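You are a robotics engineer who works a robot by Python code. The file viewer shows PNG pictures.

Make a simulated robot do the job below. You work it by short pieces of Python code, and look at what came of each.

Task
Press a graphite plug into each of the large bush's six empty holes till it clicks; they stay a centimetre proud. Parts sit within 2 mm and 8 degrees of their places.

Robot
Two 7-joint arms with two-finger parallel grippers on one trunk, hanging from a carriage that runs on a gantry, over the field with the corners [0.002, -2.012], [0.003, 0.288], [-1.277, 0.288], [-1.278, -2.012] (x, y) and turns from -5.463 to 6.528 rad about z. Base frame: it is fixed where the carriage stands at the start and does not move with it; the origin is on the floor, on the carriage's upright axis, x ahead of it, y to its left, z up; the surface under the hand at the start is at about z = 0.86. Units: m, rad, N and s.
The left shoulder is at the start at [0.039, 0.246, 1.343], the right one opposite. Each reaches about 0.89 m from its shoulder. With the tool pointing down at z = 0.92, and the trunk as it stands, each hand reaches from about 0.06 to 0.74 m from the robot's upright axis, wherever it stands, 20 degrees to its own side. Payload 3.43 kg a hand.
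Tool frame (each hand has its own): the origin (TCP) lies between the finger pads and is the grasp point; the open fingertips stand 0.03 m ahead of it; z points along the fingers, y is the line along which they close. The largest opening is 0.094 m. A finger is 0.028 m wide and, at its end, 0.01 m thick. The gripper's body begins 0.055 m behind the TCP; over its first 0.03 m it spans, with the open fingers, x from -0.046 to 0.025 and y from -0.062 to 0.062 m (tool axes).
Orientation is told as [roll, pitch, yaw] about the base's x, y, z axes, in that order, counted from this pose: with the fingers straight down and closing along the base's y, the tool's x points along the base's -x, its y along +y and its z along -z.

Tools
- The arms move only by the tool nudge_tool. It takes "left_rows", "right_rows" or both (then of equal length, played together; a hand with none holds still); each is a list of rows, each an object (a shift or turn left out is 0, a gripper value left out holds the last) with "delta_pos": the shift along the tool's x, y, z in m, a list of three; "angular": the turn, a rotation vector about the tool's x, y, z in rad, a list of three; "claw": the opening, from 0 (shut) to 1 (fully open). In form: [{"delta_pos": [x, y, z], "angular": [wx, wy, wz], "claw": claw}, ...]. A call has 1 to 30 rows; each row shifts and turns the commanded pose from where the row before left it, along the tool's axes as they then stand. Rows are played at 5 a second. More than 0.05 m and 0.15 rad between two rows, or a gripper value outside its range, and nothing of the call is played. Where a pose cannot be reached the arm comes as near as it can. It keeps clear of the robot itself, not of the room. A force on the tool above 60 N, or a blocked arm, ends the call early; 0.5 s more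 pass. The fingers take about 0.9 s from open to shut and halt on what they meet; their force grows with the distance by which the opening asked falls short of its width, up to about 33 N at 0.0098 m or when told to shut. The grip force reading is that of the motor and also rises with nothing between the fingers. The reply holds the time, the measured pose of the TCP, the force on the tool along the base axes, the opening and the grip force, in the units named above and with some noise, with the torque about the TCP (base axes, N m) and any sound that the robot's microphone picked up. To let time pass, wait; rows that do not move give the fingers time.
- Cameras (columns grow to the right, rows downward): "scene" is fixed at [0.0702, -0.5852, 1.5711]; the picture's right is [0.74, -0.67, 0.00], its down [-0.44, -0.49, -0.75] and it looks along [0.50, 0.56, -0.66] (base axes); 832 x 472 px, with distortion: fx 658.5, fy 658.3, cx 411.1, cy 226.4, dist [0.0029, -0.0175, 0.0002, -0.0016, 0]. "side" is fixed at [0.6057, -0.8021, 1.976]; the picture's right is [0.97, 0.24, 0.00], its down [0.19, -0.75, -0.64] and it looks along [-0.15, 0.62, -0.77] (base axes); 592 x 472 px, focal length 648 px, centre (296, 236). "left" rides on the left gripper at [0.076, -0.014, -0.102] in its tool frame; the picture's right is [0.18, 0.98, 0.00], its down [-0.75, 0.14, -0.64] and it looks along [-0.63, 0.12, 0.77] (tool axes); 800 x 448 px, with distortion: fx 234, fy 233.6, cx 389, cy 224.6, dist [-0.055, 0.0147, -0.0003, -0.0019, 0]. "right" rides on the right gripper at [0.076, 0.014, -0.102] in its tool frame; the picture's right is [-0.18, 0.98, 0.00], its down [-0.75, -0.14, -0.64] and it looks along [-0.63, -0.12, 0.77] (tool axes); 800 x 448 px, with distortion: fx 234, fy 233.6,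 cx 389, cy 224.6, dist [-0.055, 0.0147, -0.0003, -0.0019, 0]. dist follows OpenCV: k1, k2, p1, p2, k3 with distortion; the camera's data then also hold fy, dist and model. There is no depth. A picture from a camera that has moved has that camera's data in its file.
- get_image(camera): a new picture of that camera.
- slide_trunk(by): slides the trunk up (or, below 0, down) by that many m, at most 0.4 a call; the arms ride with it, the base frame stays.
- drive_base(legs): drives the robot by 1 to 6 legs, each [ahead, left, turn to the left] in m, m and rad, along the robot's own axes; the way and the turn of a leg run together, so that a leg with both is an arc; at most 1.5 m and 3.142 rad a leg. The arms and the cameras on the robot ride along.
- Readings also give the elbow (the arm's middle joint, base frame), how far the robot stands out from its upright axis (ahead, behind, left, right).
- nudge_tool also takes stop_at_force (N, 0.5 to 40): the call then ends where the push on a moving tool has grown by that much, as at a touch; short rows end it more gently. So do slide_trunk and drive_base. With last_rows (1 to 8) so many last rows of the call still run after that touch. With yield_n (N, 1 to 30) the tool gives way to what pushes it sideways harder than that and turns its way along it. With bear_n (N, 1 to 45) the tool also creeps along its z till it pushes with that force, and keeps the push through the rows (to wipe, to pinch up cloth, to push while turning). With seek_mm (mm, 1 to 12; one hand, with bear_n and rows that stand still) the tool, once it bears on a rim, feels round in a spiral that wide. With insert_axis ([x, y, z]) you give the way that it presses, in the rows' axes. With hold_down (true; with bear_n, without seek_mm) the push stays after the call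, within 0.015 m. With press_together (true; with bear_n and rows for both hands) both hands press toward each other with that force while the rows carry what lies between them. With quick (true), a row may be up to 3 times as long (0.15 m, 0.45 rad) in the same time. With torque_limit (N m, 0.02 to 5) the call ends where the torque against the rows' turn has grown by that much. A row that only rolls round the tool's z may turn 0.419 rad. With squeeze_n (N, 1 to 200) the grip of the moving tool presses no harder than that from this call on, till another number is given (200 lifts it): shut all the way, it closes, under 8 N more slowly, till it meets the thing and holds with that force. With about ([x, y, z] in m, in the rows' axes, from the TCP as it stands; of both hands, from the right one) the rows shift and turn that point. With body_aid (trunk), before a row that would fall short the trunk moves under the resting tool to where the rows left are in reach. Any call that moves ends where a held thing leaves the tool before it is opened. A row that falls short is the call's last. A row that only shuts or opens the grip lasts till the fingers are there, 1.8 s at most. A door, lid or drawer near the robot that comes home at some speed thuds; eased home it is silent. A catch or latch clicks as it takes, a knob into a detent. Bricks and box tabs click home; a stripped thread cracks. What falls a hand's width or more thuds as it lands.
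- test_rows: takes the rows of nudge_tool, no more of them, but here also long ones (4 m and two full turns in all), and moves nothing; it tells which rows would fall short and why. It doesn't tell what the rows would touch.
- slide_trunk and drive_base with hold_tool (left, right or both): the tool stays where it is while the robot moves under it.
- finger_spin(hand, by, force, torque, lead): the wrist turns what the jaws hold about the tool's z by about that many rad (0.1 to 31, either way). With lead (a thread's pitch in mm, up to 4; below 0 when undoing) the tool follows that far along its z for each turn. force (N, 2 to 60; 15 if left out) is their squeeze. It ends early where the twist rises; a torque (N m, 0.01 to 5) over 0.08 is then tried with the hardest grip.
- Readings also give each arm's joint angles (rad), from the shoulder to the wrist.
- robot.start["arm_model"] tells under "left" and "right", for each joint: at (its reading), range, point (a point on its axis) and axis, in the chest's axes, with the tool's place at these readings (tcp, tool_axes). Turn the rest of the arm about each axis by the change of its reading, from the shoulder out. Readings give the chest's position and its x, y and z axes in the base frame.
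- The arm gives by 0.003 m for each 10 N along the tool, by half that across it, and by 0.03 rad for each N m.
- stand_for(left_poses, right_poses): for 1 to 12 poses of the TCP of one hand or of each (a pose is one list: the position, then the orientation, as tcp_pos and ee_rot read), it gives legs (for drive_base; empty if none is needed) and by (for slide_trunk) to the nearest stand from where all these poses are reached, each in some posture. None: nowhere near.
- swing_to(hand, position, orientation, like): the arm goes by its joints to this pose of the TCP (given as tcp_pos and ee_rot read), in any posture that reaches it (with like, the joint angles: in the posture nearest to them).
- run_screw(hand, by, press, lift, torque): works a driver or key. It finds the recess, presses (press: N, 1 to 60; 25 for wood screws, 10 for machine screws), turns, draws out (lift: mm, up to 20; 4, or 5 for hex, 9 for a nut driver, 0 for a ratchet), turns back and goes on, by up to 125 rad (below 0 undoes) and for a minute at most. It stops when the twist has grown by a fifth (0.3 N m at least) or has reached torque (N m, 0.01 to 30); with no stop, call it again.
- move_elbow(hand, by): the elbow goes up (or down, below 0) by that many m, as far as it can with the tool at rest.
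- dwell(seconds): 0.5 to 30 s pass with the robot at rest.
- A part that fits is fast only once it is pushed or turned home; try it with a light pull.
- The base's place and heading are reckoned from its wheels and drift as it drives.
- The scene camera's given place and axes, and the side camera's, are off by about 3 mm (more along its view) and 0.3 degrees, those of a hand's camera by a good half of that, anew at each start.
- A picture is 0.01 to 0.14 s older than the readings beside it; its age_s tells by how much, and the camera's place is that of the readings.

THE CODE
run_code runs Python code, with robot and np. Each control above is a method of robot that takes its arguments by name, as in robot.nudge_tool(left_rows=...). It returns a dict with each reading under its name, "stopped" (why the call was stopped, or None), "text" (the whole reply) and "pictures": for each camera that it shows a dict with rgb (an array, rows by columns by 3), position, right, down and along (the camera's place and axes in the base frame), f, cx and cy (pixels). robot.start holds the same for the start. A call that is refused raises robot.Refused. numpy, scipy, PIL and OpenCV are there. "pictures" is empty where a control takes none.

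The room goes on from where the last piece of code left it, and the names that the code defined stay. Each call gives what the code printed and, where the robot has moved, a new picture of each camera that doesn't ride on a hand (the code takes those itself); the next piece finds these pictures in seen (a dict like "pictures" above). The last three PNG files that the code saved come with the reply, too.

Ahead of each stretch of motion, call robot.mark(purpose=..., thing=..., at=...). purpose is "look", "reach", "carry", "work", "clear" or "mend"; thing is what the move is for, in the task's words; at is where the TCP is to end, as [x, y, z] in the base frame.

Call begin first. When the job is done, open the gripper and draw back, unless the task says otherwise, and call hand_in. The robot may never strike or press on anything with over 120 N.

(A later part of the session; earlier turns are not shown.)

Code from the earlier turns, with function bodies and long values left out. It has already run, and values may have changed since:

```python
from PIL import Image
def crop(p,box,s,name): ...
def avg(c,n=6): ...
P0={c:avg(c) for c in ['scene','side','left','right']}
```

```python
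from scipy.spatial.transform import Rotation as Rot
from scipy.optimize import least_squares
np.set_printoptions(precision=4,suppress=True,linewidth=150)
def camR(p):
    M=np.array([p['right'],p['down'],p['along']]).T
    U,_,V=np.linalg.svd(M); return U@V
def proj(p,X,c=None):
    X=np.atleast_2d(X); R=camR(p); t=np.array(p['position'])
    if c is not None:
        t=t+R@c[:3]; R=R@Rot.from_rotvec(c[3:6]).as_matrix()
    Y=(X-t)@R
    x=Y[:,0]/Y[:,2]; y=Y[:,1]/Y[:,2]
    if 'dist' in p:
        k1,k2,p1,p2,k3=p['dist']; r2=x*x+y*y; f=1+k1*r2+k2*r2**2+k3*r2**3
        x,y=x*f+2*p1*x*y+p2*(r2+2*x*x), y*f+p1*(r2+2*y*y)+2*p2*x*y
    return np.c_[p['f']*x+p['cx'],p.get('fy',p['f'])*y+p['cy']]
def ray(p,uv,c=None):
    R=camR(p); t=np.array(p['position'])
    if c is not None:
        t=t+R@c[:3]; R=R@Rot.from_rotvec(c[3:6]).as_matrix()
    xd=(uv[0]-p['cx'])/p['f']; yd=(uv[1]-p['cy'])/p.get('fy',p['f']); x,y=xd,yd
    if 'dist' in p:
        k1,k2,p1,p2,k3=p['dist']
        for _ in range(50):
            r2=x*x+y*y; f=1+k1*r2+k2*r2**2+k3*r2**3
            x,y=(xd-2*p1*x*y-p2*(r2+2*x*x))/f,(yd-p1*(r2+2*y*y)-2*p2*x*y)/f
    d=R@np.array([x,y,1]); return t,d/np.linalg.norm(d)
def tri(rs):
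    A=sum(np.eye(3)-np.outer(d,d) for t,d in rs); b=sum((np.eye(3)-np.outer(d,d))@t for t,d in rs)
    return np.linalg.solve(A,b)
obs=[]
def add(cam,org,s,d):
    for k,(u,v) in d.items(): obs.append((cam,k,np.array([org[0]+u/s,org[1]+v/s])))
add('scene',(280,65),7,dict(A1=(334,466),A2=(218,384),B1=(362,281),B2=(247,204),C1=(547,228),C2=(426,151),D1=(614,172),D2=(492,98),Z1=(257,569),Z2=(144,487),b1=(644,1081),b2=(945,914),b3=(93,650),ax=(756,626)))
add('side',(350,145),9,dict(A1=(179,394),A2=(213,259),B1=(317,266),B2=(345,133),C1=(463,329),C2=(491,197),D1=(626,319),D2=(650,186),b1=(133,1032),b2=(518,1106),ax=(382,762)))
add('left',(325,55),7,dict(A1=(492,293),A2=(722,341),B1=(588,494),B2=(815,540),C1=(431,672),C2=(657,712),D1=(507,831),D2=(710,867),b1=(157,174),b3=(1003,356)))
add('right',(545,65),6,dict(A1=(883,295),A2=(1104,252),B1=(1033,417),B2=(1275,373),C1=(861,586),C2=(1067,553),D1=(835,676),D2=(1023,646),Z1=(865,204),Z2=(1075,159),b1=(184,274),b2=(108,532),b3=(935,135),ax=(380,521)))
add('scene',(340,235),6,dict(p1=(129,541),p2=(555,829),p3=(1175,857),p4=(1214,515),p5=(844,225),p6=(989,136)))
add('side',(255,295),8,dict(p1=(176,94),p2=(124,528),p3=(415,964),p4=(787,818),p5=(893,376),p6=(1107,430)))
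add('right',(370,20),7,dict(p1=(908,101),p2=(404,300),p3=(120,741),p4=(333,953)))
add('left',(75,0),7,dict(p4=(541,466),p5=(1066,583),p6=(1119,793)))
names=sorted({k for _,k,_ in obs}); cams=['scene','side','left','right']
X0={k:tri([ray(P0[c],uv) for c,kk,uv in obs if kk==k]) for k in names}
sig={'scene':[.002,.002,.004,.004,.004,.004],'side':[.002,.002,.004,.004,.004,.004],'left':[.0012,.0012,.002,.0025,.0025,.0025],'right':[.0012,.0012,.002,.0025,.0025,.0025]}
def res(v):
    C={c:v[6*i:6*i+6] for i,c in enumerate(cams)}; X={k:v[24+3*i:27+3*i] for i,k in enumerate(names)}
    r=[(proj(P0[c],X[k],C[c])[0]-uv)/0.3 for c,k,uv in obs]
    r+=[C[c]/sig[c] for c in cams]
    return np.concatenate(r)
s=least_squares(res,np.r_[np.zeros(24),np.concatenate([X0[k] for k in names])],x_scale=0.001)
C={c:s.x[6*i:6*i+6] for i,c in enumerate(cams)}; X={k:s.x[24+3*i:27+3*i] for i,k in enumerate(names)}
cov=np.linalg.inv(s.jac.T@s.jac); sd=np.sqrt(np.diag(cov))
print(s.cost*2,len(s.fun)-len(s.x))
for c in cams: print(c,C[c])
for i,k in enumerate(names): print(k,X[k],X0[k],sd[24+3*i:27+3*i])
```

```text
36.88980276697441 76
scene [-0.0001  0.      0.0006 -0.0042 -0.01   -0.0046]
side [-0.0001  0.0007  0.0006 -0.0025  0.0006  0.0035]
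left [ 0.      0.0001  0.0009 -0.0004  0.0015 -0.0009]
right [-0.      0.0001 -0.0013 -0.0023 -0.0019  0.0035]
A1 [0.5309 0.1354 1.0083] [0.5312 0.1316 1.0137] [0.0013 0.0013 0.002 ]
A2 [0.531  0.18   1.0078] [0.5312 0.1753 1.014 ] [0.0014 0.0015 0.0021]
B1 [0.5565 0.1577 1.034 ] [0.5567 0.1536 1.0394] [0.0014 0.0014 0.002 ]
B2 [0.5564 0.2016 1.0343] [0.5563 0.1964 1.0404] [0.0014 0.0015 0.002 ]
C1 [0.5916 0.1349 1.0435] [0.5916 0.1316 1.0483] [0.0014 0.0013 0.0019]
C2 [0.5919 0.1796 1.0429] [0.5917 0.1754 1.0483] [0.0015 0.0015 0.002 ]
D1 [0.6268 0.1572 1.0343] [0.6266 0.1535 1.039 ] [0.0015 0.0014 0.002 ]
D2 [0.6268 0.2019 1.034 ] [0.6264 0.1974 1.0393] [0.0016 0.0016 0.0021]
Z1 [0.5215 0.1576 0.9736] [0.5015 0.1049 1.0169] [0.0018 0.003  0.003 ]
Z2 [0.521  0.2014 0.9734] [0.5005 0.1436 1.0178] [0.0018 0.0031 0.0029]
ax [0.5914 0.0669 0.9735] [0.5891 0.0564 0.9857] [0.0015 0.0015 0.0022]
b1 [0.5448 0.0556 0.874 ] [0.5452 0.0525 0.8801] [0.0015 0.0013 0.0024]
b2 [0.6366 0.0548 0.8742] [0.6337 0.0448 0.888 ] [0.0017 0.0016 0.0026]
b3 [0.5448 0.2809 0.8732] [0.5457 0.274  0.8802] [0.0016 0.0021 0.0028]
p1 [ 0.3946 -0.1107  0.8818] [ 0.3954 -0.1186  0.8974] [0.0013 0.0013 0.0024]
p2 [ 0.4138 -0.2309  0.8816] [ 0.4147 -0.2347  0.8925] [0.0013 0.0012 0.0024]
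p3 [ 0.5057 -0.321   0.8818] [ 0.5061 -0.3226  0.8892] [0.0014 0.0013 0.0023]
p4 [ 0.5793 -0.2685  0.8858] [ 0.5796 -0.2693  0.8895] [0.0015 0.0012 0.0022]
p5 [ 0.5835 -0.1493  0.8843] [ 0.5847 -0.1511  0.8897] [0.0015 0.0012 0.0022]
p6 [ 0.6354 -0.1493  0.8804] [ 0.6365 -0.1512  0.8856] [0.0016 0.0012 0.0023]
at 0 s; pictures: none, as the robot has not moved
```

```python
crop(P0['scene'],(400,0,630,220),5,'a.png')
crop(P0['right'],(220,130,590,290),4,'b.png')
# plug size from silhouettes
from scipy.ndimage import map_coordinates
def prof(p,a,b,n=200):
    g=p['rgb'].astype(float)[...,:2].mean(2); t=np.linspace(0,1,n)[:,None]; q=a+(b-a)*t
    return map_coordinates(g,[q[:,1]-.5,q[:,0]-.5],order=1)
for k in ['p1','p2','p3','p5','p6']:
  for c in ['scene','side']:
    p=P0[c]; d=X[k]-p['position']; h=np.array([d[0],d[1],0]); h/=np.linalg.norm(h); l=np.cross(h,[0,0,1])
    m=X[k]-[0,0,.014]
    a,b=proj(p,[m-.012*l,m+.012*l],C[c]); g=prof(p,a,b); th=(g.min()+(g[0]+g[-1])/2)/2
    D=(g<th).mean()*.024
    e=X[k]-h*D/2
    a,b=proj(p,[e-[0,0,.01],e-[0,0,.035]],C[c]); g=prof(p,a,b); th=(g.min()+g[-1])/2
    print(k,c,round(D,4),round(.01+(g<th).mean()*.025,4))
def Rt(roll=0,pitch=0,yaw=0): return Rot.from_euler('xyz',[roll,pitch,yaw]).as_matrix()@np.diag([-1,1,-1.])
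print(Rt(0,-np.pi/3,0))
ang={'A':np.pi/3,'B':np.pi/6,'C':0}
poses=[]
for k in ['A1','A2','B1','B2','C1','C2']:
    a=ang[k[0]]; n=np.array([-np.sin(a),0,np.cos(a)])
    poses.append(list(X[k]+n*.032)+[0,-a,0])
for k in ['p1','p2','p3','p4','p5','p6']: poses.append(list(X[k]+[0,0,.022])+[0,0,0])
print(robot.stand_for(right_poses=poses)['text'])
```

```text
p1 scene 0.0133 0.0238
p1 side 0.0124 0.0241
p2 scene 0.0136 0.0242
p2 side 0.013 0.0241
p3 scene 0.0136 0.0239
p3 side 0.0128 0.0256
p5 scene 0.0138 0.0228
p5 side 0.0126 0.0234
p6 scene 0.0137 0.0238
p6 side 0.0131 0.024
[[-0.5    0.     0.866]
 [ 0.     1.     0.   ]
 [-0.866  0.    -0.5  ]]
legs: [[0.0, 0.0, 0.524]]
by: 0.0
at 0 s; pictures: scene, side, a.png, b.png
```

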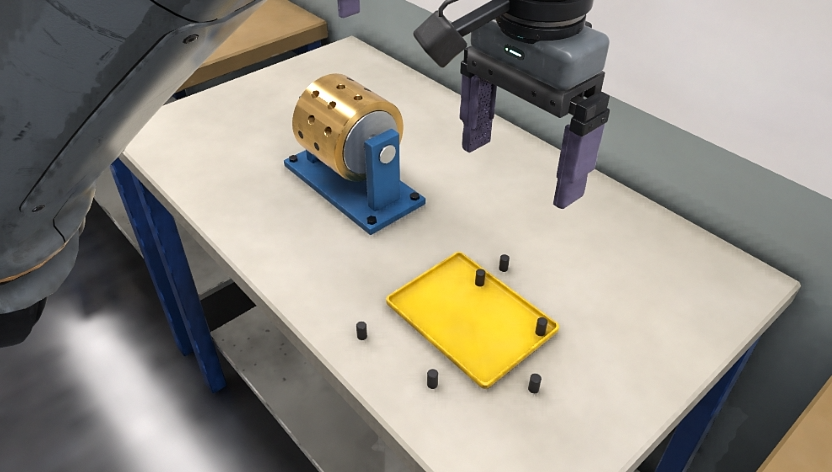

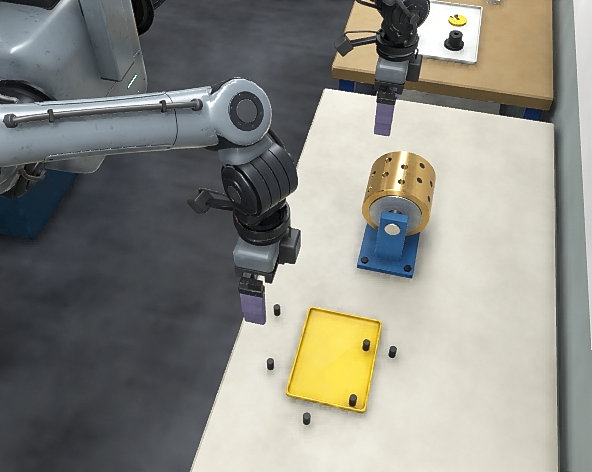

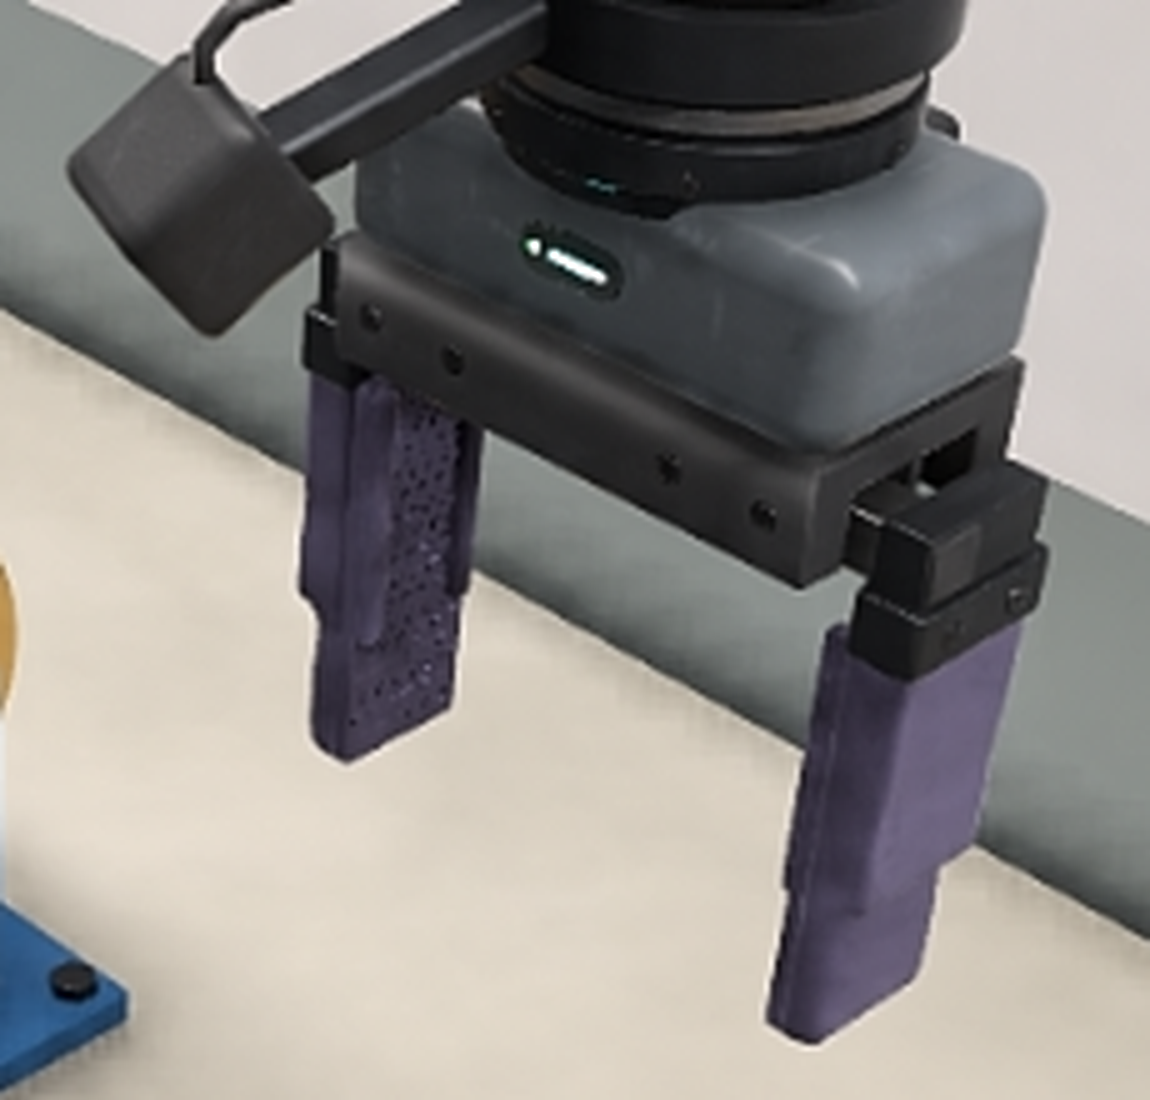

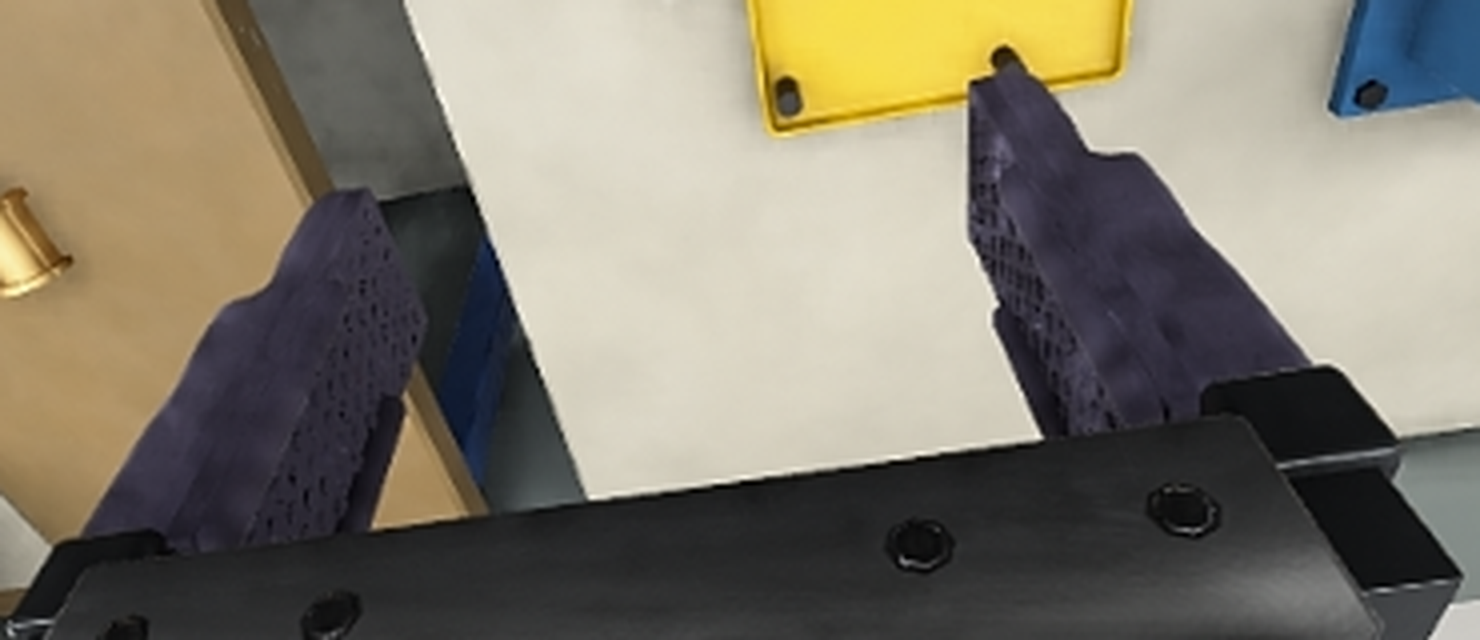

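```python
from PIL import ImageDraw
def over(p,box,s,name,polys=(),pts=(),c=None):
    im=Image.fromarray(p['rgb']).crop(box); im=im.resize((int(im.width*s),int(im.height*s)),Image.BICUBIC); d=ImageDraw.Draw(im)
    for L in polys:
        q=(proj(p,np.array(L),c)-box[:2])*s; d.line([tuple(x) for x in q],fill=(255,0,0),width=1)
    for L in pts:
        for q in (proj(p,np.array(L),c)-box[:2])*s: d.ellipse([q[0]-1.5,q[1]-1.5,q[0]+1.5,q[1]+1.5],fill=(0,255,0))
    im.save(name)
def tips(pos,R,w,z=.03):
    return [[pos+R@np.array([x,sg*y,z]) for x,y in [(-.014,w/2),(.014,w/2),(.014,w/2+.01),(-.014,w/2+.01),(-.014,w/2)]] for sg in (1,-1)]
st=robot.start
pos=np.array(st['right_tcp_pos']); R=Rt(*st['right_ee_rot'])
over(P0['scene'],(440,90,630,220),7,'a.png',tips(pos,R,.094),c=C['scene'])
over(P0['right'],(260,130,530,260),5,'b.png',tips(pos,R,.094),c=C['right'])
over(P0['side'],(225,270,290,335),12,'c.png',tips(pos,R,.094),c=C['side'])
am=st['arm_model']['right']; q0=np.array(am['at']); lim=np.array(am['range']); pts_=np.array(am['point']); axs=np.array(am['axis']); axs/=np.linalg.norm(axs,axis=1)[:,None]
Ks=[np.array([[0,-a[2],a[1]],[a[2],0,-a[0]],[-a[1],a[0],0]]) for a in axs]
def fk(q):
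    R=np.eye(3); t=np.zeros(3); Pj=[];Aj=[]
    for i in range(7):
        Pj.append(R@pts_[i]+t); Aj.append(R@axs[i]); d=q[i]-q0[i]
        Ri=np.eye(3)+np.sin(d)*Ks[i]+(1-np.cos(d))*Ks[i]@Ks[i]
        t=t+R@(pts_[i]-Ri@pts_[i]); R=R@Ri
    return R@np.array(am['tcp'])+t,R@np.array(am['tool_axes']).T,np.array(Pj),np.array(Aj)
def ik(p,R,q,it=60):
    q=q.copy(); mid=lim.mean(1); hw=(lim[:,1]-lim[:,0])/2
    for k in range(it):
        x,Rc,Pj,Aj=fk(q); e=np.r_[p-x,0.3*Rot.from_matrix(R@Rc.T).as_rotvec()]
        J=np.r_[np.cross(Aj,x-Pj).T,0.3*Aj.T]; Ji=J.T@np.linalg.inv(J@J.T+1e-5*np.eye(6))
        g=-((q-mid)/hw)**5/hw*(0.4 if k<it-8 else 0)
        dq=Ji@e+(np.eye(7)-Ji@J)@g; dq*=min(1,.25/(np.abs(dq).max()+1e-9)); q=np.clip(q+dq,lim[:,0],lim[:,1])
    return q,np.linalg.norm(e)
out=[]
for by in [0,.1,.2]:
  for h in [0,.2,.35,.52]:
    for dz in [0,-.08,-.16]:
        Rb=Rot.from_euler('z',h).as_matrix(); tb=np.array([0,by,1.343+dz]); ms=[];es=[];el=[]
        for ps in poses:
            q,e=ik(Rb.T@(np.array(ps[:3])-tb),Rb.T@Rt(*ps[3:]),q0); ms.append(np.minimum(q-lim[:,0],lim[:,1]-q).min()); es.append(e); el.append(q[3])
        print(by,h,dz,round(max(es),4),round(min(ms),2),round(min(el),2),round(max(el),2))
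```

```text
0 0 0 0.4715 0.0 1.24 2.01
0 0 -0.08 0.4506 0.0 1.24 2.05
0 0 -0.16 0.4527 0.0 1.22 2.12
0 0.2 0 0.3978 0.0 1.29 2.08
0 0.2 -0.08 0.3505 0.0 1.24 2.2
0 0.2 -0.16 0.3583 0.0 1.19 2.29
0 0.35 0 0.3452 0.0 1.28 2.17
0 0.35 -0.08 0.2823 0.0 1.23 2.3
0 0.35 -0.16 0.2762 0.0 1.19 2.4
0 0.52 0 0.2978 0.0 1.32 2.26
0 0.52 -0.08 0.2409 0.0 1.27 2.41
0 0.52 -0.16 0.2277 0.0 1.23 2.51
0.1 0 0 0.386 0.0 1.18 2.07
0.1 0 -0.08 0.3575 0.0 1.19 2.1
0.1 0 -0.16 0.3579 0.0 1.17 2.18
0.1 0.2 0 0.3178 0.0 1.3 2.12
0.1 0.2 -0.08 0.2501 0.0 1.32 2.25
0.1 0.2 -0.16 0.2478 0.0 1.28 2.35
0.1 0.35 0 0.281 0.0 1.41 2.2
0.1 0.35 -0.08 0.2233 0.0 1.37 2.36
0.1 0.35 -0.16 0.2117 0.0 1.33 2.47
0.1 0.52 0 0.2748 0.0 1.52 2.28
0.1 0.52 -0.08 0.2831 0.0 1.53 2.45
0.1 0.52 -0.16 0.2873 0.0 1.48 2.51
0.2 0 0 0.3145 0.0 1.09 2.12
0.2 0 -0.08 0.2568 0.0 1.1 2.18
0.2 0 -0.16 0.2614 0.0 1.09 2.22
0.2 0.2 0 0.2645 0.0 1.24 2.16
0.2 0.2 -0.08 0.1988 0.0 1.29 2.28
0.2 0.2 -0.16 0.1873 0.0 1.34 2.38
0.2 0.35 0 0.2778 0.0 1.34 2.2
0.2 0.35 -0.08 0.2548 0.0 1.43 2.4
0.2 0.35 -0.16 0.2542 0.0 1.49 2.51
0.2 0.52 0 0.647 0.0 1.38 2.25
0.2 0.52 -0.08 0.3459 0.0 1.53 2.51
0.2 0.52 -0.16 0.293 0.0 1.61 2.51
at 0 s; pictures: a.png, b.png, c.png
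```

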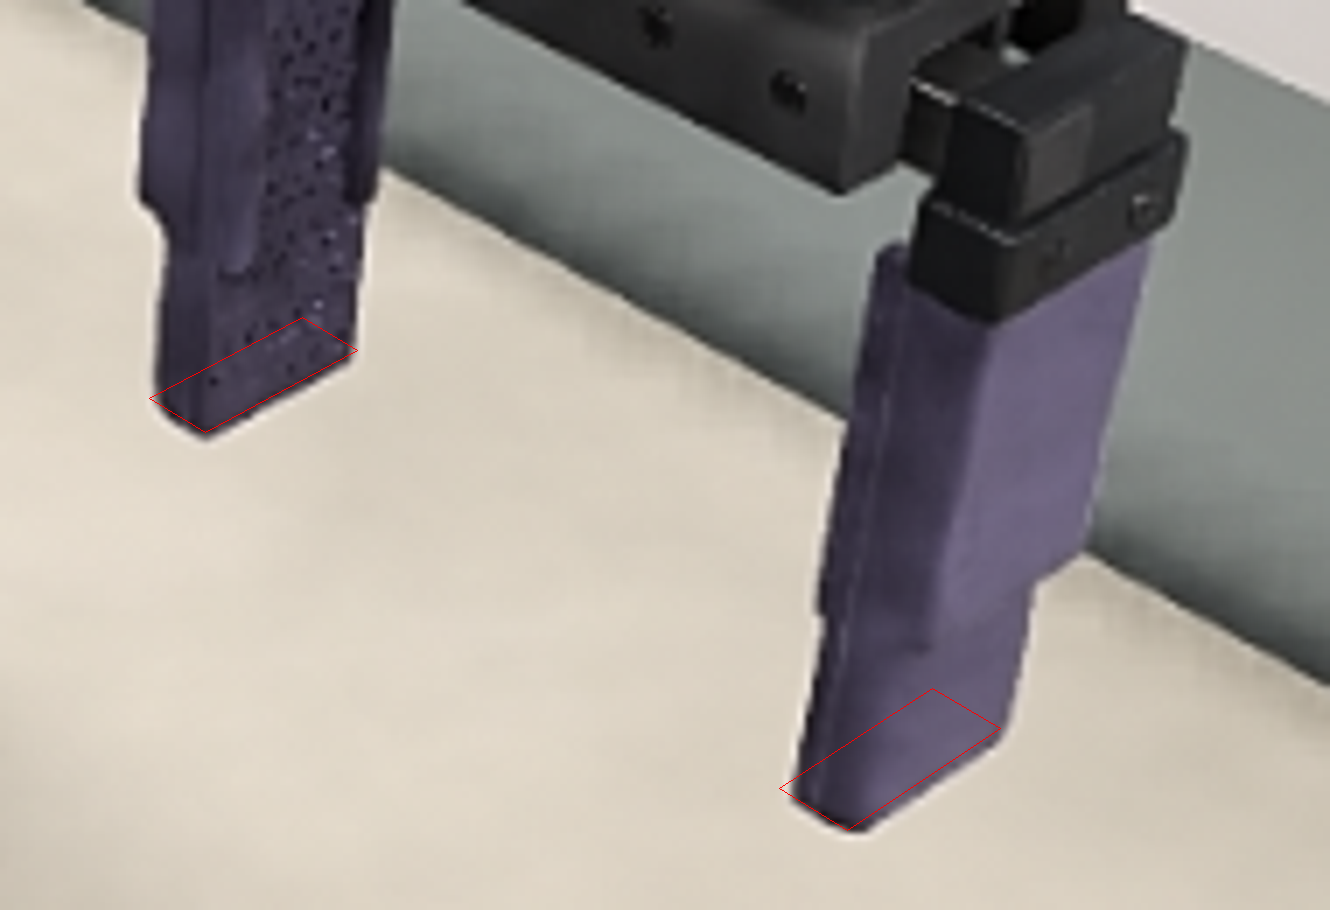

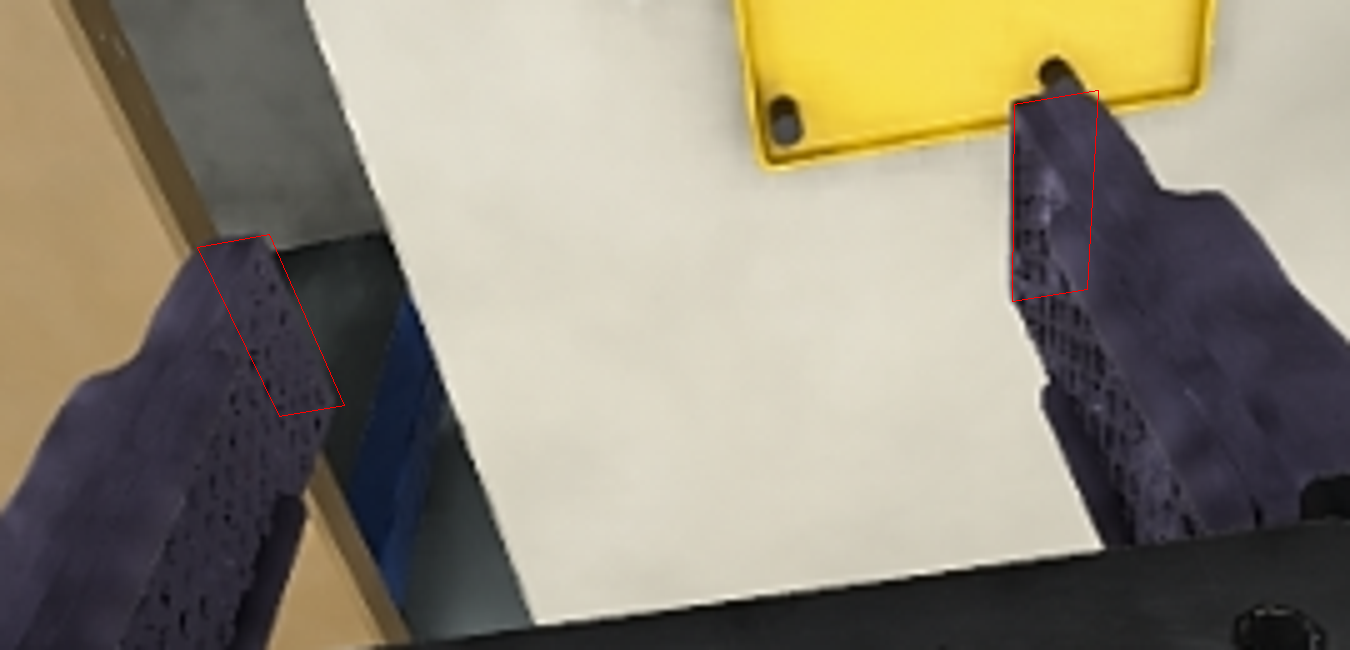

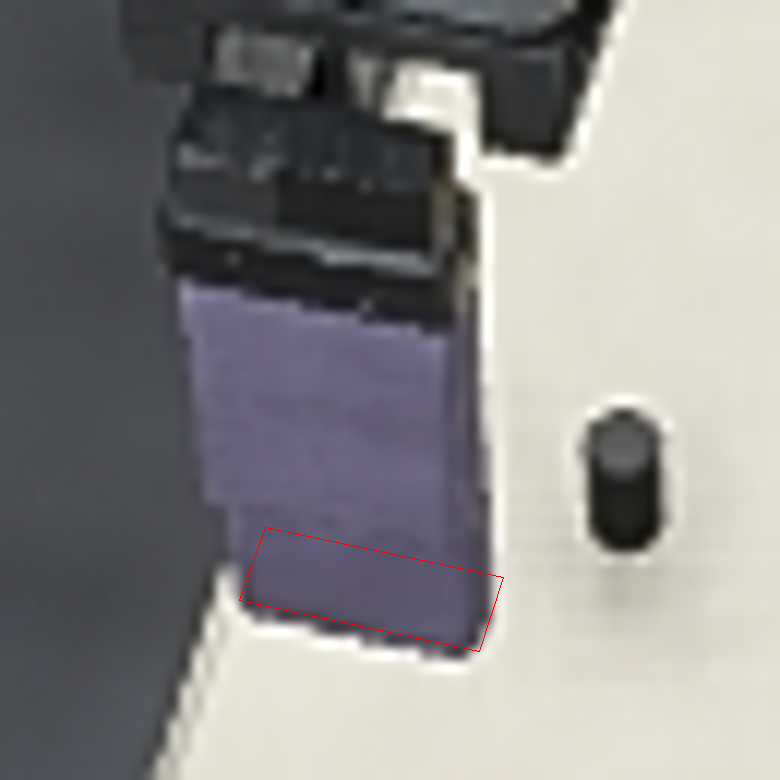

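```python
import time
from scipy.optimize import minimize
def ikm(p,R,qs):
    # maximise least joint margin
    def ce(v):
        x,Rc,Pj,Aj=fk(v[:7]); return np.r_[x-p,0.3*Rot.from_matrix(Rc@R.T).as_rotvec()]
    def cj(v):
        x,Rc,Pj,Aj=fk(v[:7]); return np.c_[np.r_[np.cross(Aj,x-Pj).T,0.3*Aj.T],np.zeros(6)]
    G=np.r_[np.c_[np.eye(7),-np.ones(7)],np.c_[-np.eye(7),-np.ones(7)]]; hh=np.r_[-lim[:,0],lim[:,1]]
    r=minimize(lambda v:-v[7]+.005*np.sum((v[:7]-qs)**2),np.r_[qs,0],jac=lambda v:np.r_[.01*(v[:7]-qs),-1],constraints=[dict(type='eq',fun=ce,jac=cj),dict(type='ineq',fun=lambda v:G@v+hh,jac=lambda v:G)],method='SLSQP',options=dict(maxiter=60,ftol=1e-5))
    return r.x[:7],r.x[7],np.linalg.norm(ce(r.x))
print(lim.T)
pn=['A1','A2','B1','B2','C1','C2','p1','p2','p3','p4','p5','p6']
for by,h,dz in [(0,.524,0),(.2,.2,0),(.2,.2,.1)]:
    Rb=Rot.from_euler('z',h).as_matrix(); tb=np.array([0,by,1.343+dz]); print(by,h,dz)
    for n,ps in zip(pn,poses):
        q,m,e=ikm(Rb.T@(np.array(ps[:3])-tb),Rb.T@Rt(*ps[3:]),q0); print(n,q.round(2),round(m,2),round(e,4),Rb@fk(q)[2][3]+tb)
```

```text
[[-1.1519 -0.4014 -2.5656  0.0349 -1.4661 -2.0071 -3.002 ]
 [ 2.9671  2.5656  2.5656  2.5133  1.4661  2.0071  3.002 ]]
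0 0.524 0
A1 [ 0.76  4.79  1.36  1.98 -0.   -0.04  5.01] -2.23 0.0 [0.0282 0.1193 1.3058]
A2 [-1.58  3.2   1.02  1.61 -1.83 -0.81  4.13] -1.13 0.0 [0.4255 0.0159 1.3224]
B1 [-1.59  2.77  1.48  1.68 -1.62 -0.54  3.44] -0.44 0.0 [ 0.4877 -0.1104  1.3326]
B2 [-1.56  2.9   1.42  1.52 -1.56 -0.49  3.41] -0.4 0.0 [ 0.4746 -0.0689  1.3437]
C1 [-1.33  2.74  1.13  1.34 -1.28  0.3   3.03] -0.18 0.0 [ 0.4851 -0.1261  1.4076]
C2 [-1.45  2.86  1.32  1.11 -1.42  0.2   2.92] -0.3 0.0 [ 0.4777 -0.0818  1.3754]
p1 [-1.35  2.23  0.56  2.25 -0.79 -0.37  3.2 ] -0.2 0.0 [ 0.478  -0.3063  1.3644]
p2 [-0.47  1.42 -0.11  2.2  -1.15 -0.45  2.6 ] 0.31 0.0 [ 0.328  -0.4812  1.2808]
p3 [-0.84  1.39  0.38  1.86 -1.15 -0.24  2.23] 0.31 0.0 [ 0.3111 -0.4921  1.2887]
p4 [ 1.56  1.38 -2.12  1.68 -1.02 -0.06  2.38] 0.45 0.0 [ 0.4006 -0.431   1.3259]
p5 [-1.15  2.44  0.16  1.75 -0.43  0.16  3.  ] 0.01 0.0 [ 0.4831 -0.2528  1.423 ]
p6 [-1.21  2.57  0.06  1.56 -0.27  0.32  3.06] -0.05 0.0 [ 0.4897 -0.2121  1.4158]
0.2 0.2 0
A1 [-1.52  2.94  0.35  2.07  1.79 -1.76  1.04] -0.37 0.0 [ 0.428  -0.0237  1.3293]
A2 [-1.56  3.03  0.96  1.97 -1.82 -1.08  4.13] -1.12 0.0 [0.4236 0.0213 1.3279]
B1 [-1.35  2.64  1.16  1.95 -1.25 -0.45  3.2 ] -0.2 0.0 [ 0.4154 -0.1075  1.3995]
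B2 [-1.39  2.76  1.21  1.86 -1.29 -0.44  3.24] -0.24 0.0 [ 0.4233 -0.0659  1.3916]
C1 [-1.3   2.71  1.1   1.42 -1.26  0.3   2.75] -0.15 0.0 [ 0.4168 -0.0841  1.4149]
C2 [-1.39  2.81  1.25  1.3  -1.36  0.23  2.73] -0.24 0.0 [ 0.4246 -0.0495  1.391 ]
p1 [-1.07  2.44  0.01  2.1  -0.33 -0.12  2.75] 0.09 0.0 [ 0.3685 -0.1994  1.4409]
p2 [ 1.53  1.49 -2.11  1.85 -1.01 -0.15  2.08] 0.46 0.0 [ 0.207  -0.3516  1.3246]
p3 [ 1.51  1.31 -2.1   1.33 -1.    0.12  1.83] 0.47 0.0 [ 0.2612 -0.3254  1.3204]
p4 [-1.26  2.43 -0.03  1.28 -0.2   0.52  2.54] -0.11 0.0 [ 0.3798 -0.2017  1.3914]
p5 [-1.24  2.64  0.    1.45 -0.18  0.41  2.79] -0.08 0.0 [ 0.4052 -0.1365  1.4106]
p6 [-1.35  2.7   0.    1.2  -0.12  0.57  2.84] -0.2 0.0 [ 0.4163 -0.116   1.3787]
0.2 0.2 0.1
A1 [-2.98  3.67  3.55  1.55 -3.   -2.68  2.52] -1.82 0.0 [0.133  0.138  1.1525]
A2 [-2.81  3.89  3.91  1.42 -3.12 -2.85  2.23] -1.66 0.0 [0.1502 0.1993 1.2026]
B1 [-1.38  2.8   0.84  1.84 -0.92 -0.51  3.21] -0.23 0.0 [ 0.4249 -0.0599  1.4838]
B2 [-1.46  2.87  0.96  1.74 -1.02 -0.51  3.22] -0.31 0.0 [ 0.4278 -0.0316  1.4627]
C1 [-1.39  2.8   0.88  1.36 -0.98  0.29  2.82] -0.24 0.0 [ 0.4252 -0.0572  1.4829]
C2 [-1.47  2.88  1.01  1.25 -1.08  0.26  2.8 ] -0.32 0.0 [ 0.4279 -0.027   1.4605]
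p1 [-1.43  2.61  0.02  1.85 -0.09 -0.15  2.83] -0.27 0.0 [ 0.41   -0.1431  1.4543]
p2 [ 0.03 -0.03  0.9   1.63 -0.63 -1.64 -0.07] 0.37 0.0 [ 0.119  -0.0419  1.1042]
p3 [-1.56  2.32  0.02  1.18 -0.03  0.4   2.51] -0.41 0.0 [ 0.3652 -0.2288  1.4149]
p4 [-1.63  2.5   0.04  1.   -0.    0.52  2.69] -0.48 0.0 [ 0.3919 -0.1789  1.3948]
p5 [-1.55  2.69  0.03  1.19 -0.04  0.4   2.88] -0.4 0.0 [ 0.4172 -0.1158  1.4166]
p6 [-1.69  2.73  0.06  0.88 -0.01  0.59  2.92] -0.53 0.0 [ 0.4143 -0.1033  1.3759]
at 0 s; pictures: none, as the robot has not moved
```

```python
def use_arm(h):
    global am,q0,lim,pts_,axs,Ks
    am=st['arm_model'][h]; q0=np.array(am['at']); lim=np.array(am['range']); pts_=np.array(am['point']); axs=np.array(am['axis']); axs/=np.linalg.norm(axs,axis=1)[:,None]
    Ks=[np.array([[0,-a[2],a[1]],[a[2],0,-a[0]],[-a[1],a[0],0]]) for a in axs]
def ikf(p,R,qs,w=.005):
    # free roll: margins on the first six joints; returns q with q7 for the given R
    def ce(v):
        x,Rc,Pj,Aj=fk(np.r_[v[:6],0]); return np.r_[x-p,0.3*R[:,:2].T@Rc[:,2]]
    def cj(v):
        x,Rc,Pj,Aj=fk(np.r_[v[:6],0]); return np.c_[np.r_[np.cross(Aj,x-Pj).T,0.3*R[:,:2].T@np.cross(Aj,Rc[:,2]).T][:,:6],np.zeros(5)]
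    G=np.r_[np.c_[np.eye(6),-np.ones(6)],np.c_[-np.eye(6),-np.ones(6)]]; hh=np.r_[-lim[:6,0],lim[:6,1]]
    r=minimize(lambda v:-v[6]+w*np.sum((v[:6]-qs[:6])**2),np.r_[qs[:6],0],jac=lambda v:np.r_[2*w*(v[:6]-qs[:6]),-1],constraints=[dict(type='eq',fun=ce,jac=cj),dict(type='ineq',fun=lambda v:G@v+hh,jac=lambda v:G)],method='SLSQP',options=dict(maxiter=60,ftol=1e-5))
    q=np.r_[r.x[:6],0]; x,Rc,Pj,Aj=fk(q); q[6]=Rot.from_matrix(R@Rc.T).as_rotvec()@Aj[6]
    return q,r.x[6],np.linalg.norm(ce(r.x))
rng=np.random.default_rng(0)
for arm,by,h,dz in [('right',0,.524,0),('right',.2,.2,0)]:
    use_arm(arm)
    Rb=Rot.from_euler('z',h).as_matrix(); tb=np.array([0,by,1.343+dz]); print(arm,by,h,dz)
    for n,ps in zip(pn,poses):
        if n in('A1','B1','C1','p2','p5'): continue
        sol=[]
        for t in range(16):
            q,m,e=ikf(Rb.T@(np.array(ps[:3])-tb),Rb.T@Rt(*ps[3:]),rng.uniform(lim[:,0],lim[:,1]),w=.001)
            if e<1e-3 and m>-.05 and all(np.abs(q-s_[0])[:6].max()>.4 for s_ in sol): sol.append((q,m))
        for q,m in sorted(sol,key=lambda s:-s[1]): print(n,q.round(2),round(m,2),(Rb@fk(q)[2][3]+tb).round(2))
```

```text
right 0 0.524 0
B2 [ 0.59  0.15 -0.68  1.73 -0.   -1.89  1.12] 0.11 [ 0.35 -0.12  1.08]
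C2 [ 1.89  0.21 -2.22  1.22 -1.12  0.48  3.11] 0.35 [ 0.46 -0.07  1.43]
p1 [-0.4  -0.07  0.17  2.27  0.   -1.86  0.33] 0.14 [ 0.06 -0.23  1.02]
p4 [-1.    2.18 -0.02  1.75 -0.45  0.16  2.7 ] 0.16 [ 0.45 -0.35  1.42]
p6 [ 1.54  1.01 -2.11  1.46 -1.01  0.04  2.56] 0.46 [ 0.47 -0.33  1.32]
p6 [ 1.63 -0.09  2.26  1.48  0.9   0.11 -2.45] 0.31 [ 0.45 -0.02  1.34]
p6 [ 0.25  0.12  0.41  1.56  0.01 -1.84  0.08] 0.17 [ 0.28 -0.18  1.03]
right 0.2 0.2 0
A2 [ 1.22  0.65 -1.94  2.11  0.2  -1.61  1.76] 0.4 [ 0.39 -0.16  1.23]
A2 [-0.06 -0.1  -0.65  2.05  1.16 -0.7  -0.58] 0.31 [0.08 0.02 1.01]
p1 [ 1.51  1.28 -2.12  2.05 -1.02 -0.28  2.47] 0.44 [ 0.27 -0.32  1.32]
p1 [ 1.73 -0.24  2.4   2.07  0.79 -0.21 -3.05] 0.16 [0.4  0.09 1.37]
p1 [-1.07  2.45  0.    2.1  -0.31 -0.12  2.76] 0.09 [ 0.37 -0.2   1.44]
p3 [ 1.51  1.31 -2.1   1.33 -1.    0.12  1.83] 0.47 [ 0.26 -0.33  1.32]
p3 [ 1.53  0.28  2.13  1.32  1.03  0.09 -3.01] 0.44 [ 0.42 -0.09  1.31]
p3 [-1.11  2.19 -0.05  1.44 -0.35  0.38  2.3 ] 0.04 [ 0.33 -0.27  1.4 ]
p4 [ 1.52  0.22  2.14  1.12  1.04  0.19 -2.78] 0.43 [ 0.43 -0.07  1.31]
p6 [ 1.49  0.78 -2.11  1.02 -1.01  0.25  2.1 ] 0.45 [ 0.38 -0.2   1.31]
p6 [ 1.5   0.03  2.14  1.01  1.04  0.22 -2.49] 0.43 [ 0.42 -0.    1.3 ]
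p6 [ 0.62  0.24  0.11  0.99  1.08 -1.71 -1.1 ] 0.29 [ 0.32 -0.07  1.09]
at 0 s; pictures: none, as the robot has not moved
```

```python
use_arm('right')
qn=np.array([1.5,.8,-2.1,1.6,-.8,-.3,2.2])
for by in [0.05,.12,.2,.27]:
  for h in [0,.2,.35]:
    for dz in [0,-.08]:
        Rb=Rot.from_euler('z',h).as_matrix(); tb=np.array([0,by,1.343+dz]); ms=[];qs=[]
        for ps in poses:
            q,m,e=ikf(Rb.T@(np.array(ps[:3])-tb),Rb.T@Rt(*ps[3:]),qn); ms.append(m if e<1e-3 else -9); q[6]%=2*np.pi; qs.append(q)
        qs=np.array(qs)
        print(by,h,dz,np.round(ms,2),qs[:,3].min().round(2),qs[:,6].max().round(2))
```

```text
0.05 0 0 [ 0.44  0.44  0.23  0.13 -0.01 -0.16  0.44  0.44  0.45  0.44  0.44  0.4 ] 0.64 3.22
0.05 0 -0.08 [ 0.07  0.02  0.23  0.12 -0.01 -0.13  0.4   0.36  0.37  0.38  0.39  0.37] 0.73 3.75
0.05 0.2 0 [0.32 0.32 0.37 0.29 0.35 0.21 0.43 0.44 0.46 0.45 0.45 0.45] 0.78 3.39
0.05 0.2 -0.08 [0.1  0.05 0.38 0.29 0.32 0.19 0.3  0.3  0.31 0.35 0.38 0.38] 0.83 4.03
0.05 0.35 0 [0.25 0.24 0.35 0.36 0.36 0.35 0.36 0.41 0.46 0.45 0.45 0.46] 1.15 3.5
0.05 0.35 -0.08 [0.14 0.13 0.35 0.36 0.33 0.32 0.2  0.2  0.21 0.3  0.35 0.36] 1.17 3.51
0.12 0 0 [0.47 0.44 0.38 0.29 0.25 0.08 0.44 0.45 0.46 0.44 0.44 0.41] 0.69 3.19
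0.12 0 -0.08 [0.16 0.1  0.38 0.29 0.23 0.07 0.38 0.34 0.35 0.36 0.38 0.36] 0.89 3.85
0.12 0.2 0 [0.36 0.33 0.39 0.39 0.36 0.36 0.43 0.45 0.46 0.45 0.45 0.45] 1.09 3.39
0.12 0.2 -0.08 [0.26 0.12 0.39 0.4  0.33 0.33 0.28 0.25 0.29 0.33 0.36 0.37] 1.18 4.08
0.12 0.35 0 [0.29 0.26 0.34 0.35 0.35 0.36 0.35 0.47 0.47 0.46 0.45 0.46] 1.28 3.5
0.12 0.35 -0.08 [0.19 0.15 0.34 0.35 0.31 0.32 0.18 0.32 0.64 0.28 0.33 0.35] 1.4 3.5
0.2 0 0 [0.5  0.5  0.44 0.44 0.36 0.34 0.44 0.45 0.46 0.44 0.44 0.4 ] 0.57 3.19
0.2 0 -0.08 [0.37 0.21 0.44 0.44 0.33 0.33 0.34 0.31 0.34 0.35 0.37 0.35] 0.85 3.87
0.2 0.2 0 [0.37 0.4  0.38 0.38 0.35 0.36 0.44 0.46 0.47 0.46 0.45 0.45] 1.02 3.33
0.2 0.2 -0.08 [0.22 0.28 0.37 0.38 0.31 0.33 0.26 0.51 0.27 0.32 0.35 0.36] 1.18 3.36
0.2 0.35 0 [0.27 0.3  0.32 0.33 0.33 0.34 0.38 0.59 0.48 0.46 0.46 0.46] 1.2 3.43
0.2 0.35 -0.08 [0.09 0.18 0.3  0.32 0.28 0.3  0.22 0.45 0.67 0.26 0.3  0.33] 1.34 3.44
0.27 0 0 [0.39 0.47 0.45 0.44 0.35 0.36 0.45 0.46 0.46 0.4  0.44 0.22] 0.3 3.09
0.27 0 -0.08 [0.28 0.34 0.43 0.43 0.32 0.33 0.32 0.3  0.34 0.33 0.36 0.33] 0.67 3.14
0.27 0.2 0 [0.28 0.33 0.38 0.38 0.33 0.35 0.45 0.46 0.48 0.46 0.46 0.45] 0.88 3.21
0.27 0.2 -0.08 [0.12 0.18 0.35 0.36 0.28 0.3  0.18 0.64 0.28 0.32 0.33 0.35] 1.05 3.25
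0.27 0.35 0 [0.18 0.23 0.31 0.32 0.29 0.32 0.46 0.72 0.51 0.48 0.46 0.47] 1.05 3.29
0.27 0.35 -0.08 [-0.01  0.04  0.25  0.29  0.23  0.26  0.31  0.59  0.7   0.26  0.28  0.32] 1.16 3.32
at 0 s; pictures: none, as the robot has not moved
```

```python
robot.mark(purpose='reach',thing='graphite plugs',at=[0.476,-0.011,1.259])
r=robot.drive_base(legs=[[0.004,0.2,0.2]])
print(r['text'])
P1={c:avg(c) for c in ['scene','side','left','right']}
crop(P1['right'],(0,0,800,448),2,'a.png')
crop(P1['left'],(0,0,800,448),2,'b.png')
```

```text
clock: 1.9
left_tcp_pos: [0.4944, 0.4319, 1.2424]
left_ee_rot: [0.001, 0.0, 0.197]
left_ft_force: [0.2, -0.9, -0.7]
left_wrist_torque: [0.0, 0.01, 0.03]
left_grip_width: 0.0939
left_grasp_force: 0.0
left_joint angles: [2.135, 0.318, -1.97, 1.414, -1.459, 0.557, 2.59]
left_elbow: [0.2395, 0.5776, 1.5091]
right_tcp_pos: [0.4744, -0.0144, 1.2598]
right_ee_rot: [0.001, 0.0, 0.195]
right_ft_force: [0.6, -0.3, -0.1]
right_wrist_torque: [0.02, 0.03, 0.01]
right_grip_width: 0.094
right_grasp_force: 0.2
right_joint angles: [-0.457, 2.443, 0.611, 1.974, -1.183, 0.668, 2.576]
right_elbow: [0.2496, -0.2057, 1.5751]
trunk travel left (down, up): [-0.496, 0.285]
robot x, y, heading: [-0.0209, 0.1957, 0.192]
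stands out: [0.599, 0.094, 0.405, 0.534]
chest position: [-0.0155, 0.198, 1.3425]
chest axes: [[0.981, 0.194, 0.0], [-0.194, 0.981, 0.0001], [0.0, -0.0001, 1.0]]
at 2 s; pictures: scene, side, a.png, b.png
```

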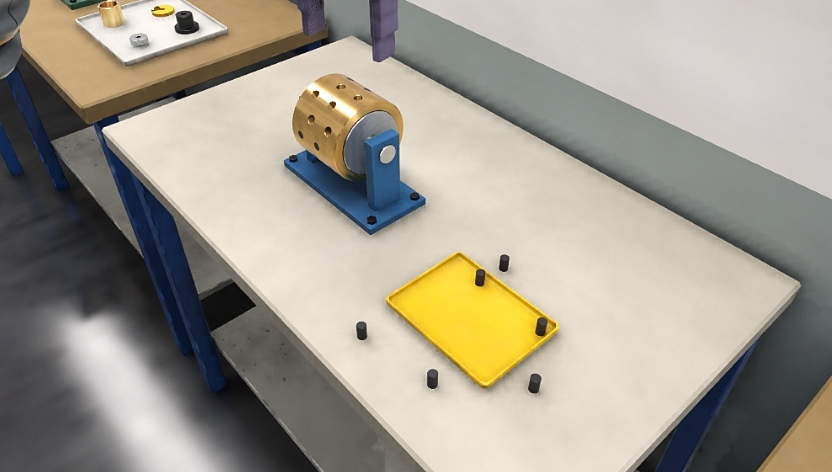

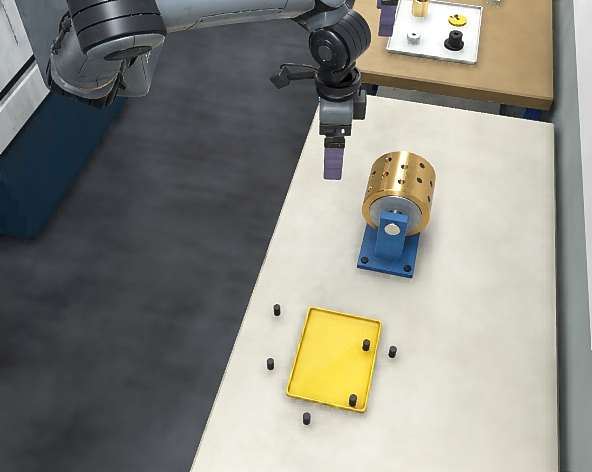

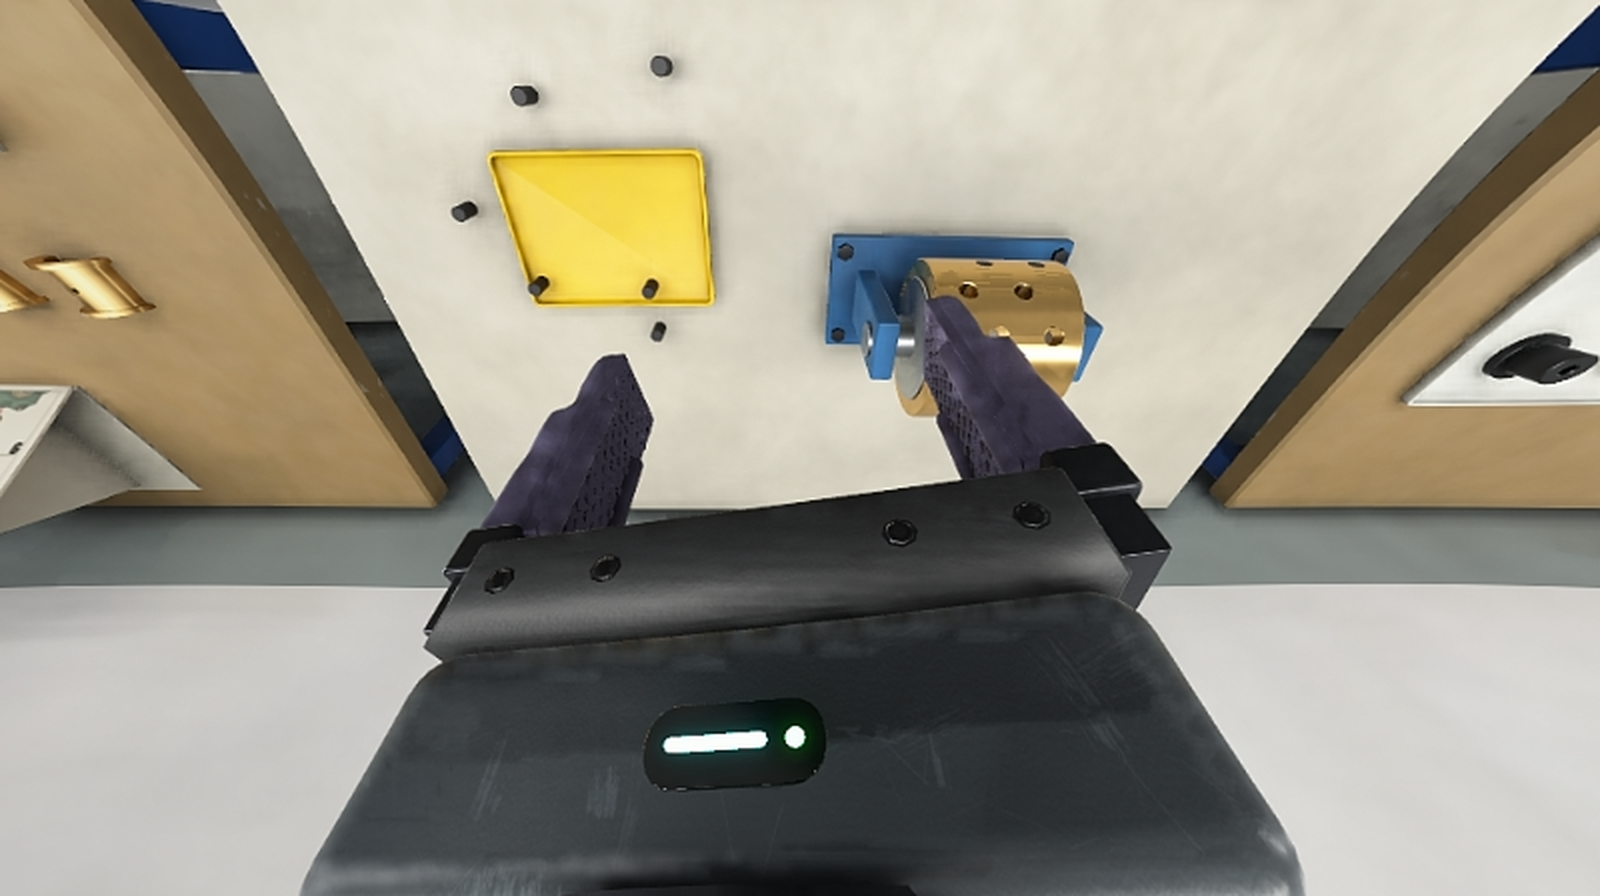

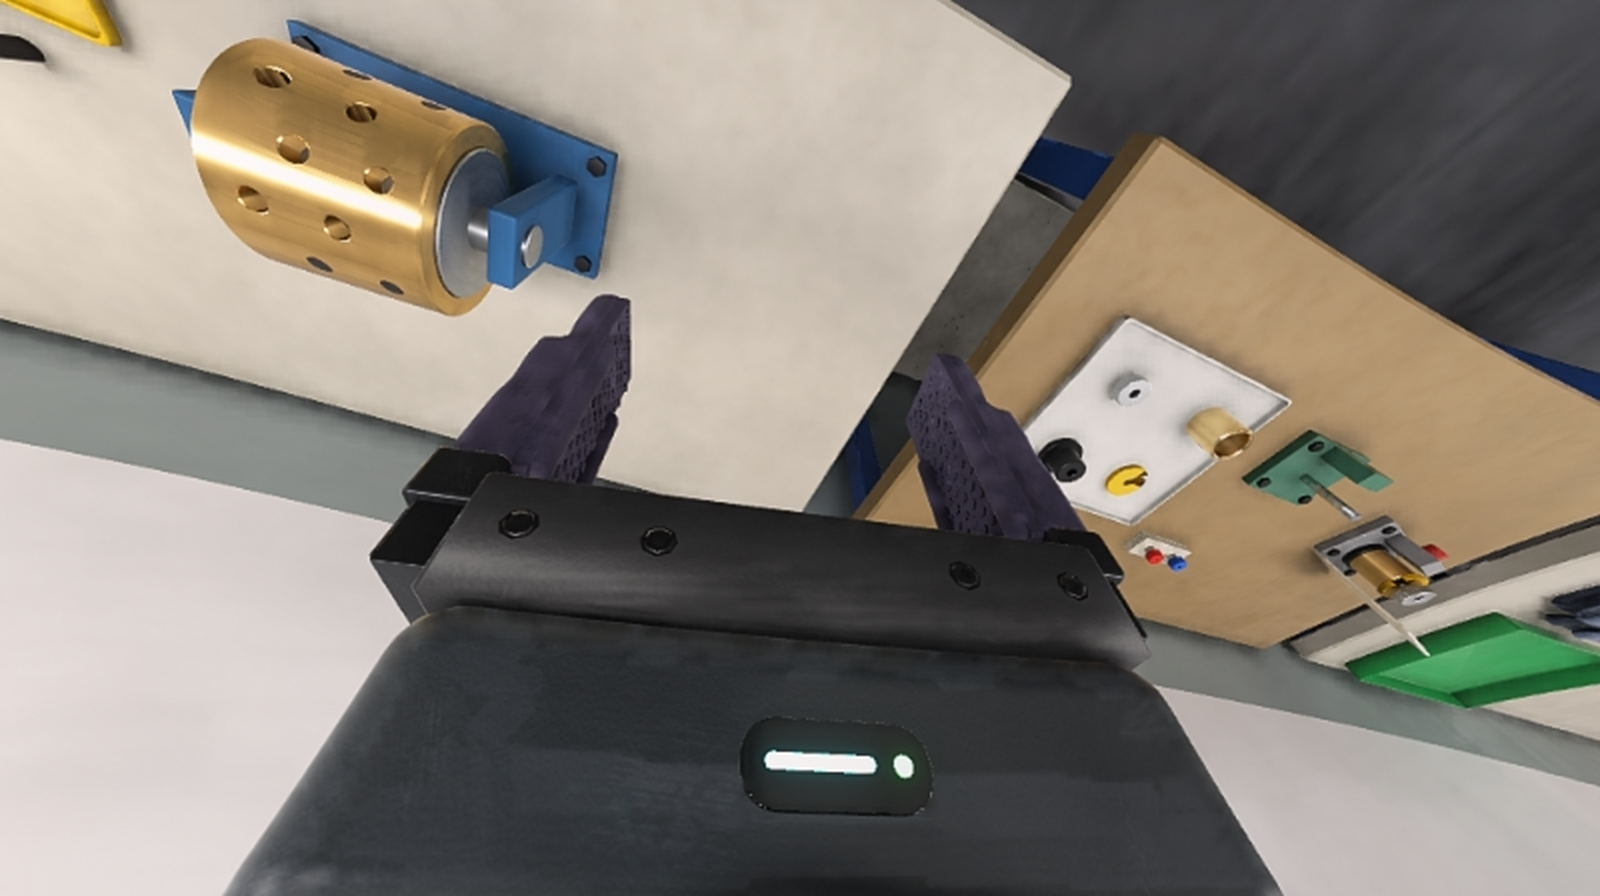

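```python
allp=[[X[k] for k in names]]
over(P1['right'],(215,20,365,180),7,'a.png',pts=allp,c=C['right'])
over(P1['right'],(405,110,555,210),8,'b.png',pts=allp,c=C['right'])
over(P1['left'],(85,5,315,165),6,'c.png',pts=allp,c=C['left'])
print([robot.get_image(camera='right')['pictures']['right']['position'] for _ in range(4)])
print(robot.get_image(camera='right').keys())
```

```text
[array([ 0.398 , -0.016 ,  1.3619]), array([ 0.398 , -0.016 ,  1.3619]), array([ 0.398 , -0.016 ,  1.3619]), array([ 0.398 , -0.016 ,  1.3619])]
dict_keys(['stopped', 'text', 'taken', 'pictures'])
at 2 s; pictures: a.png, b.png, c.png
```

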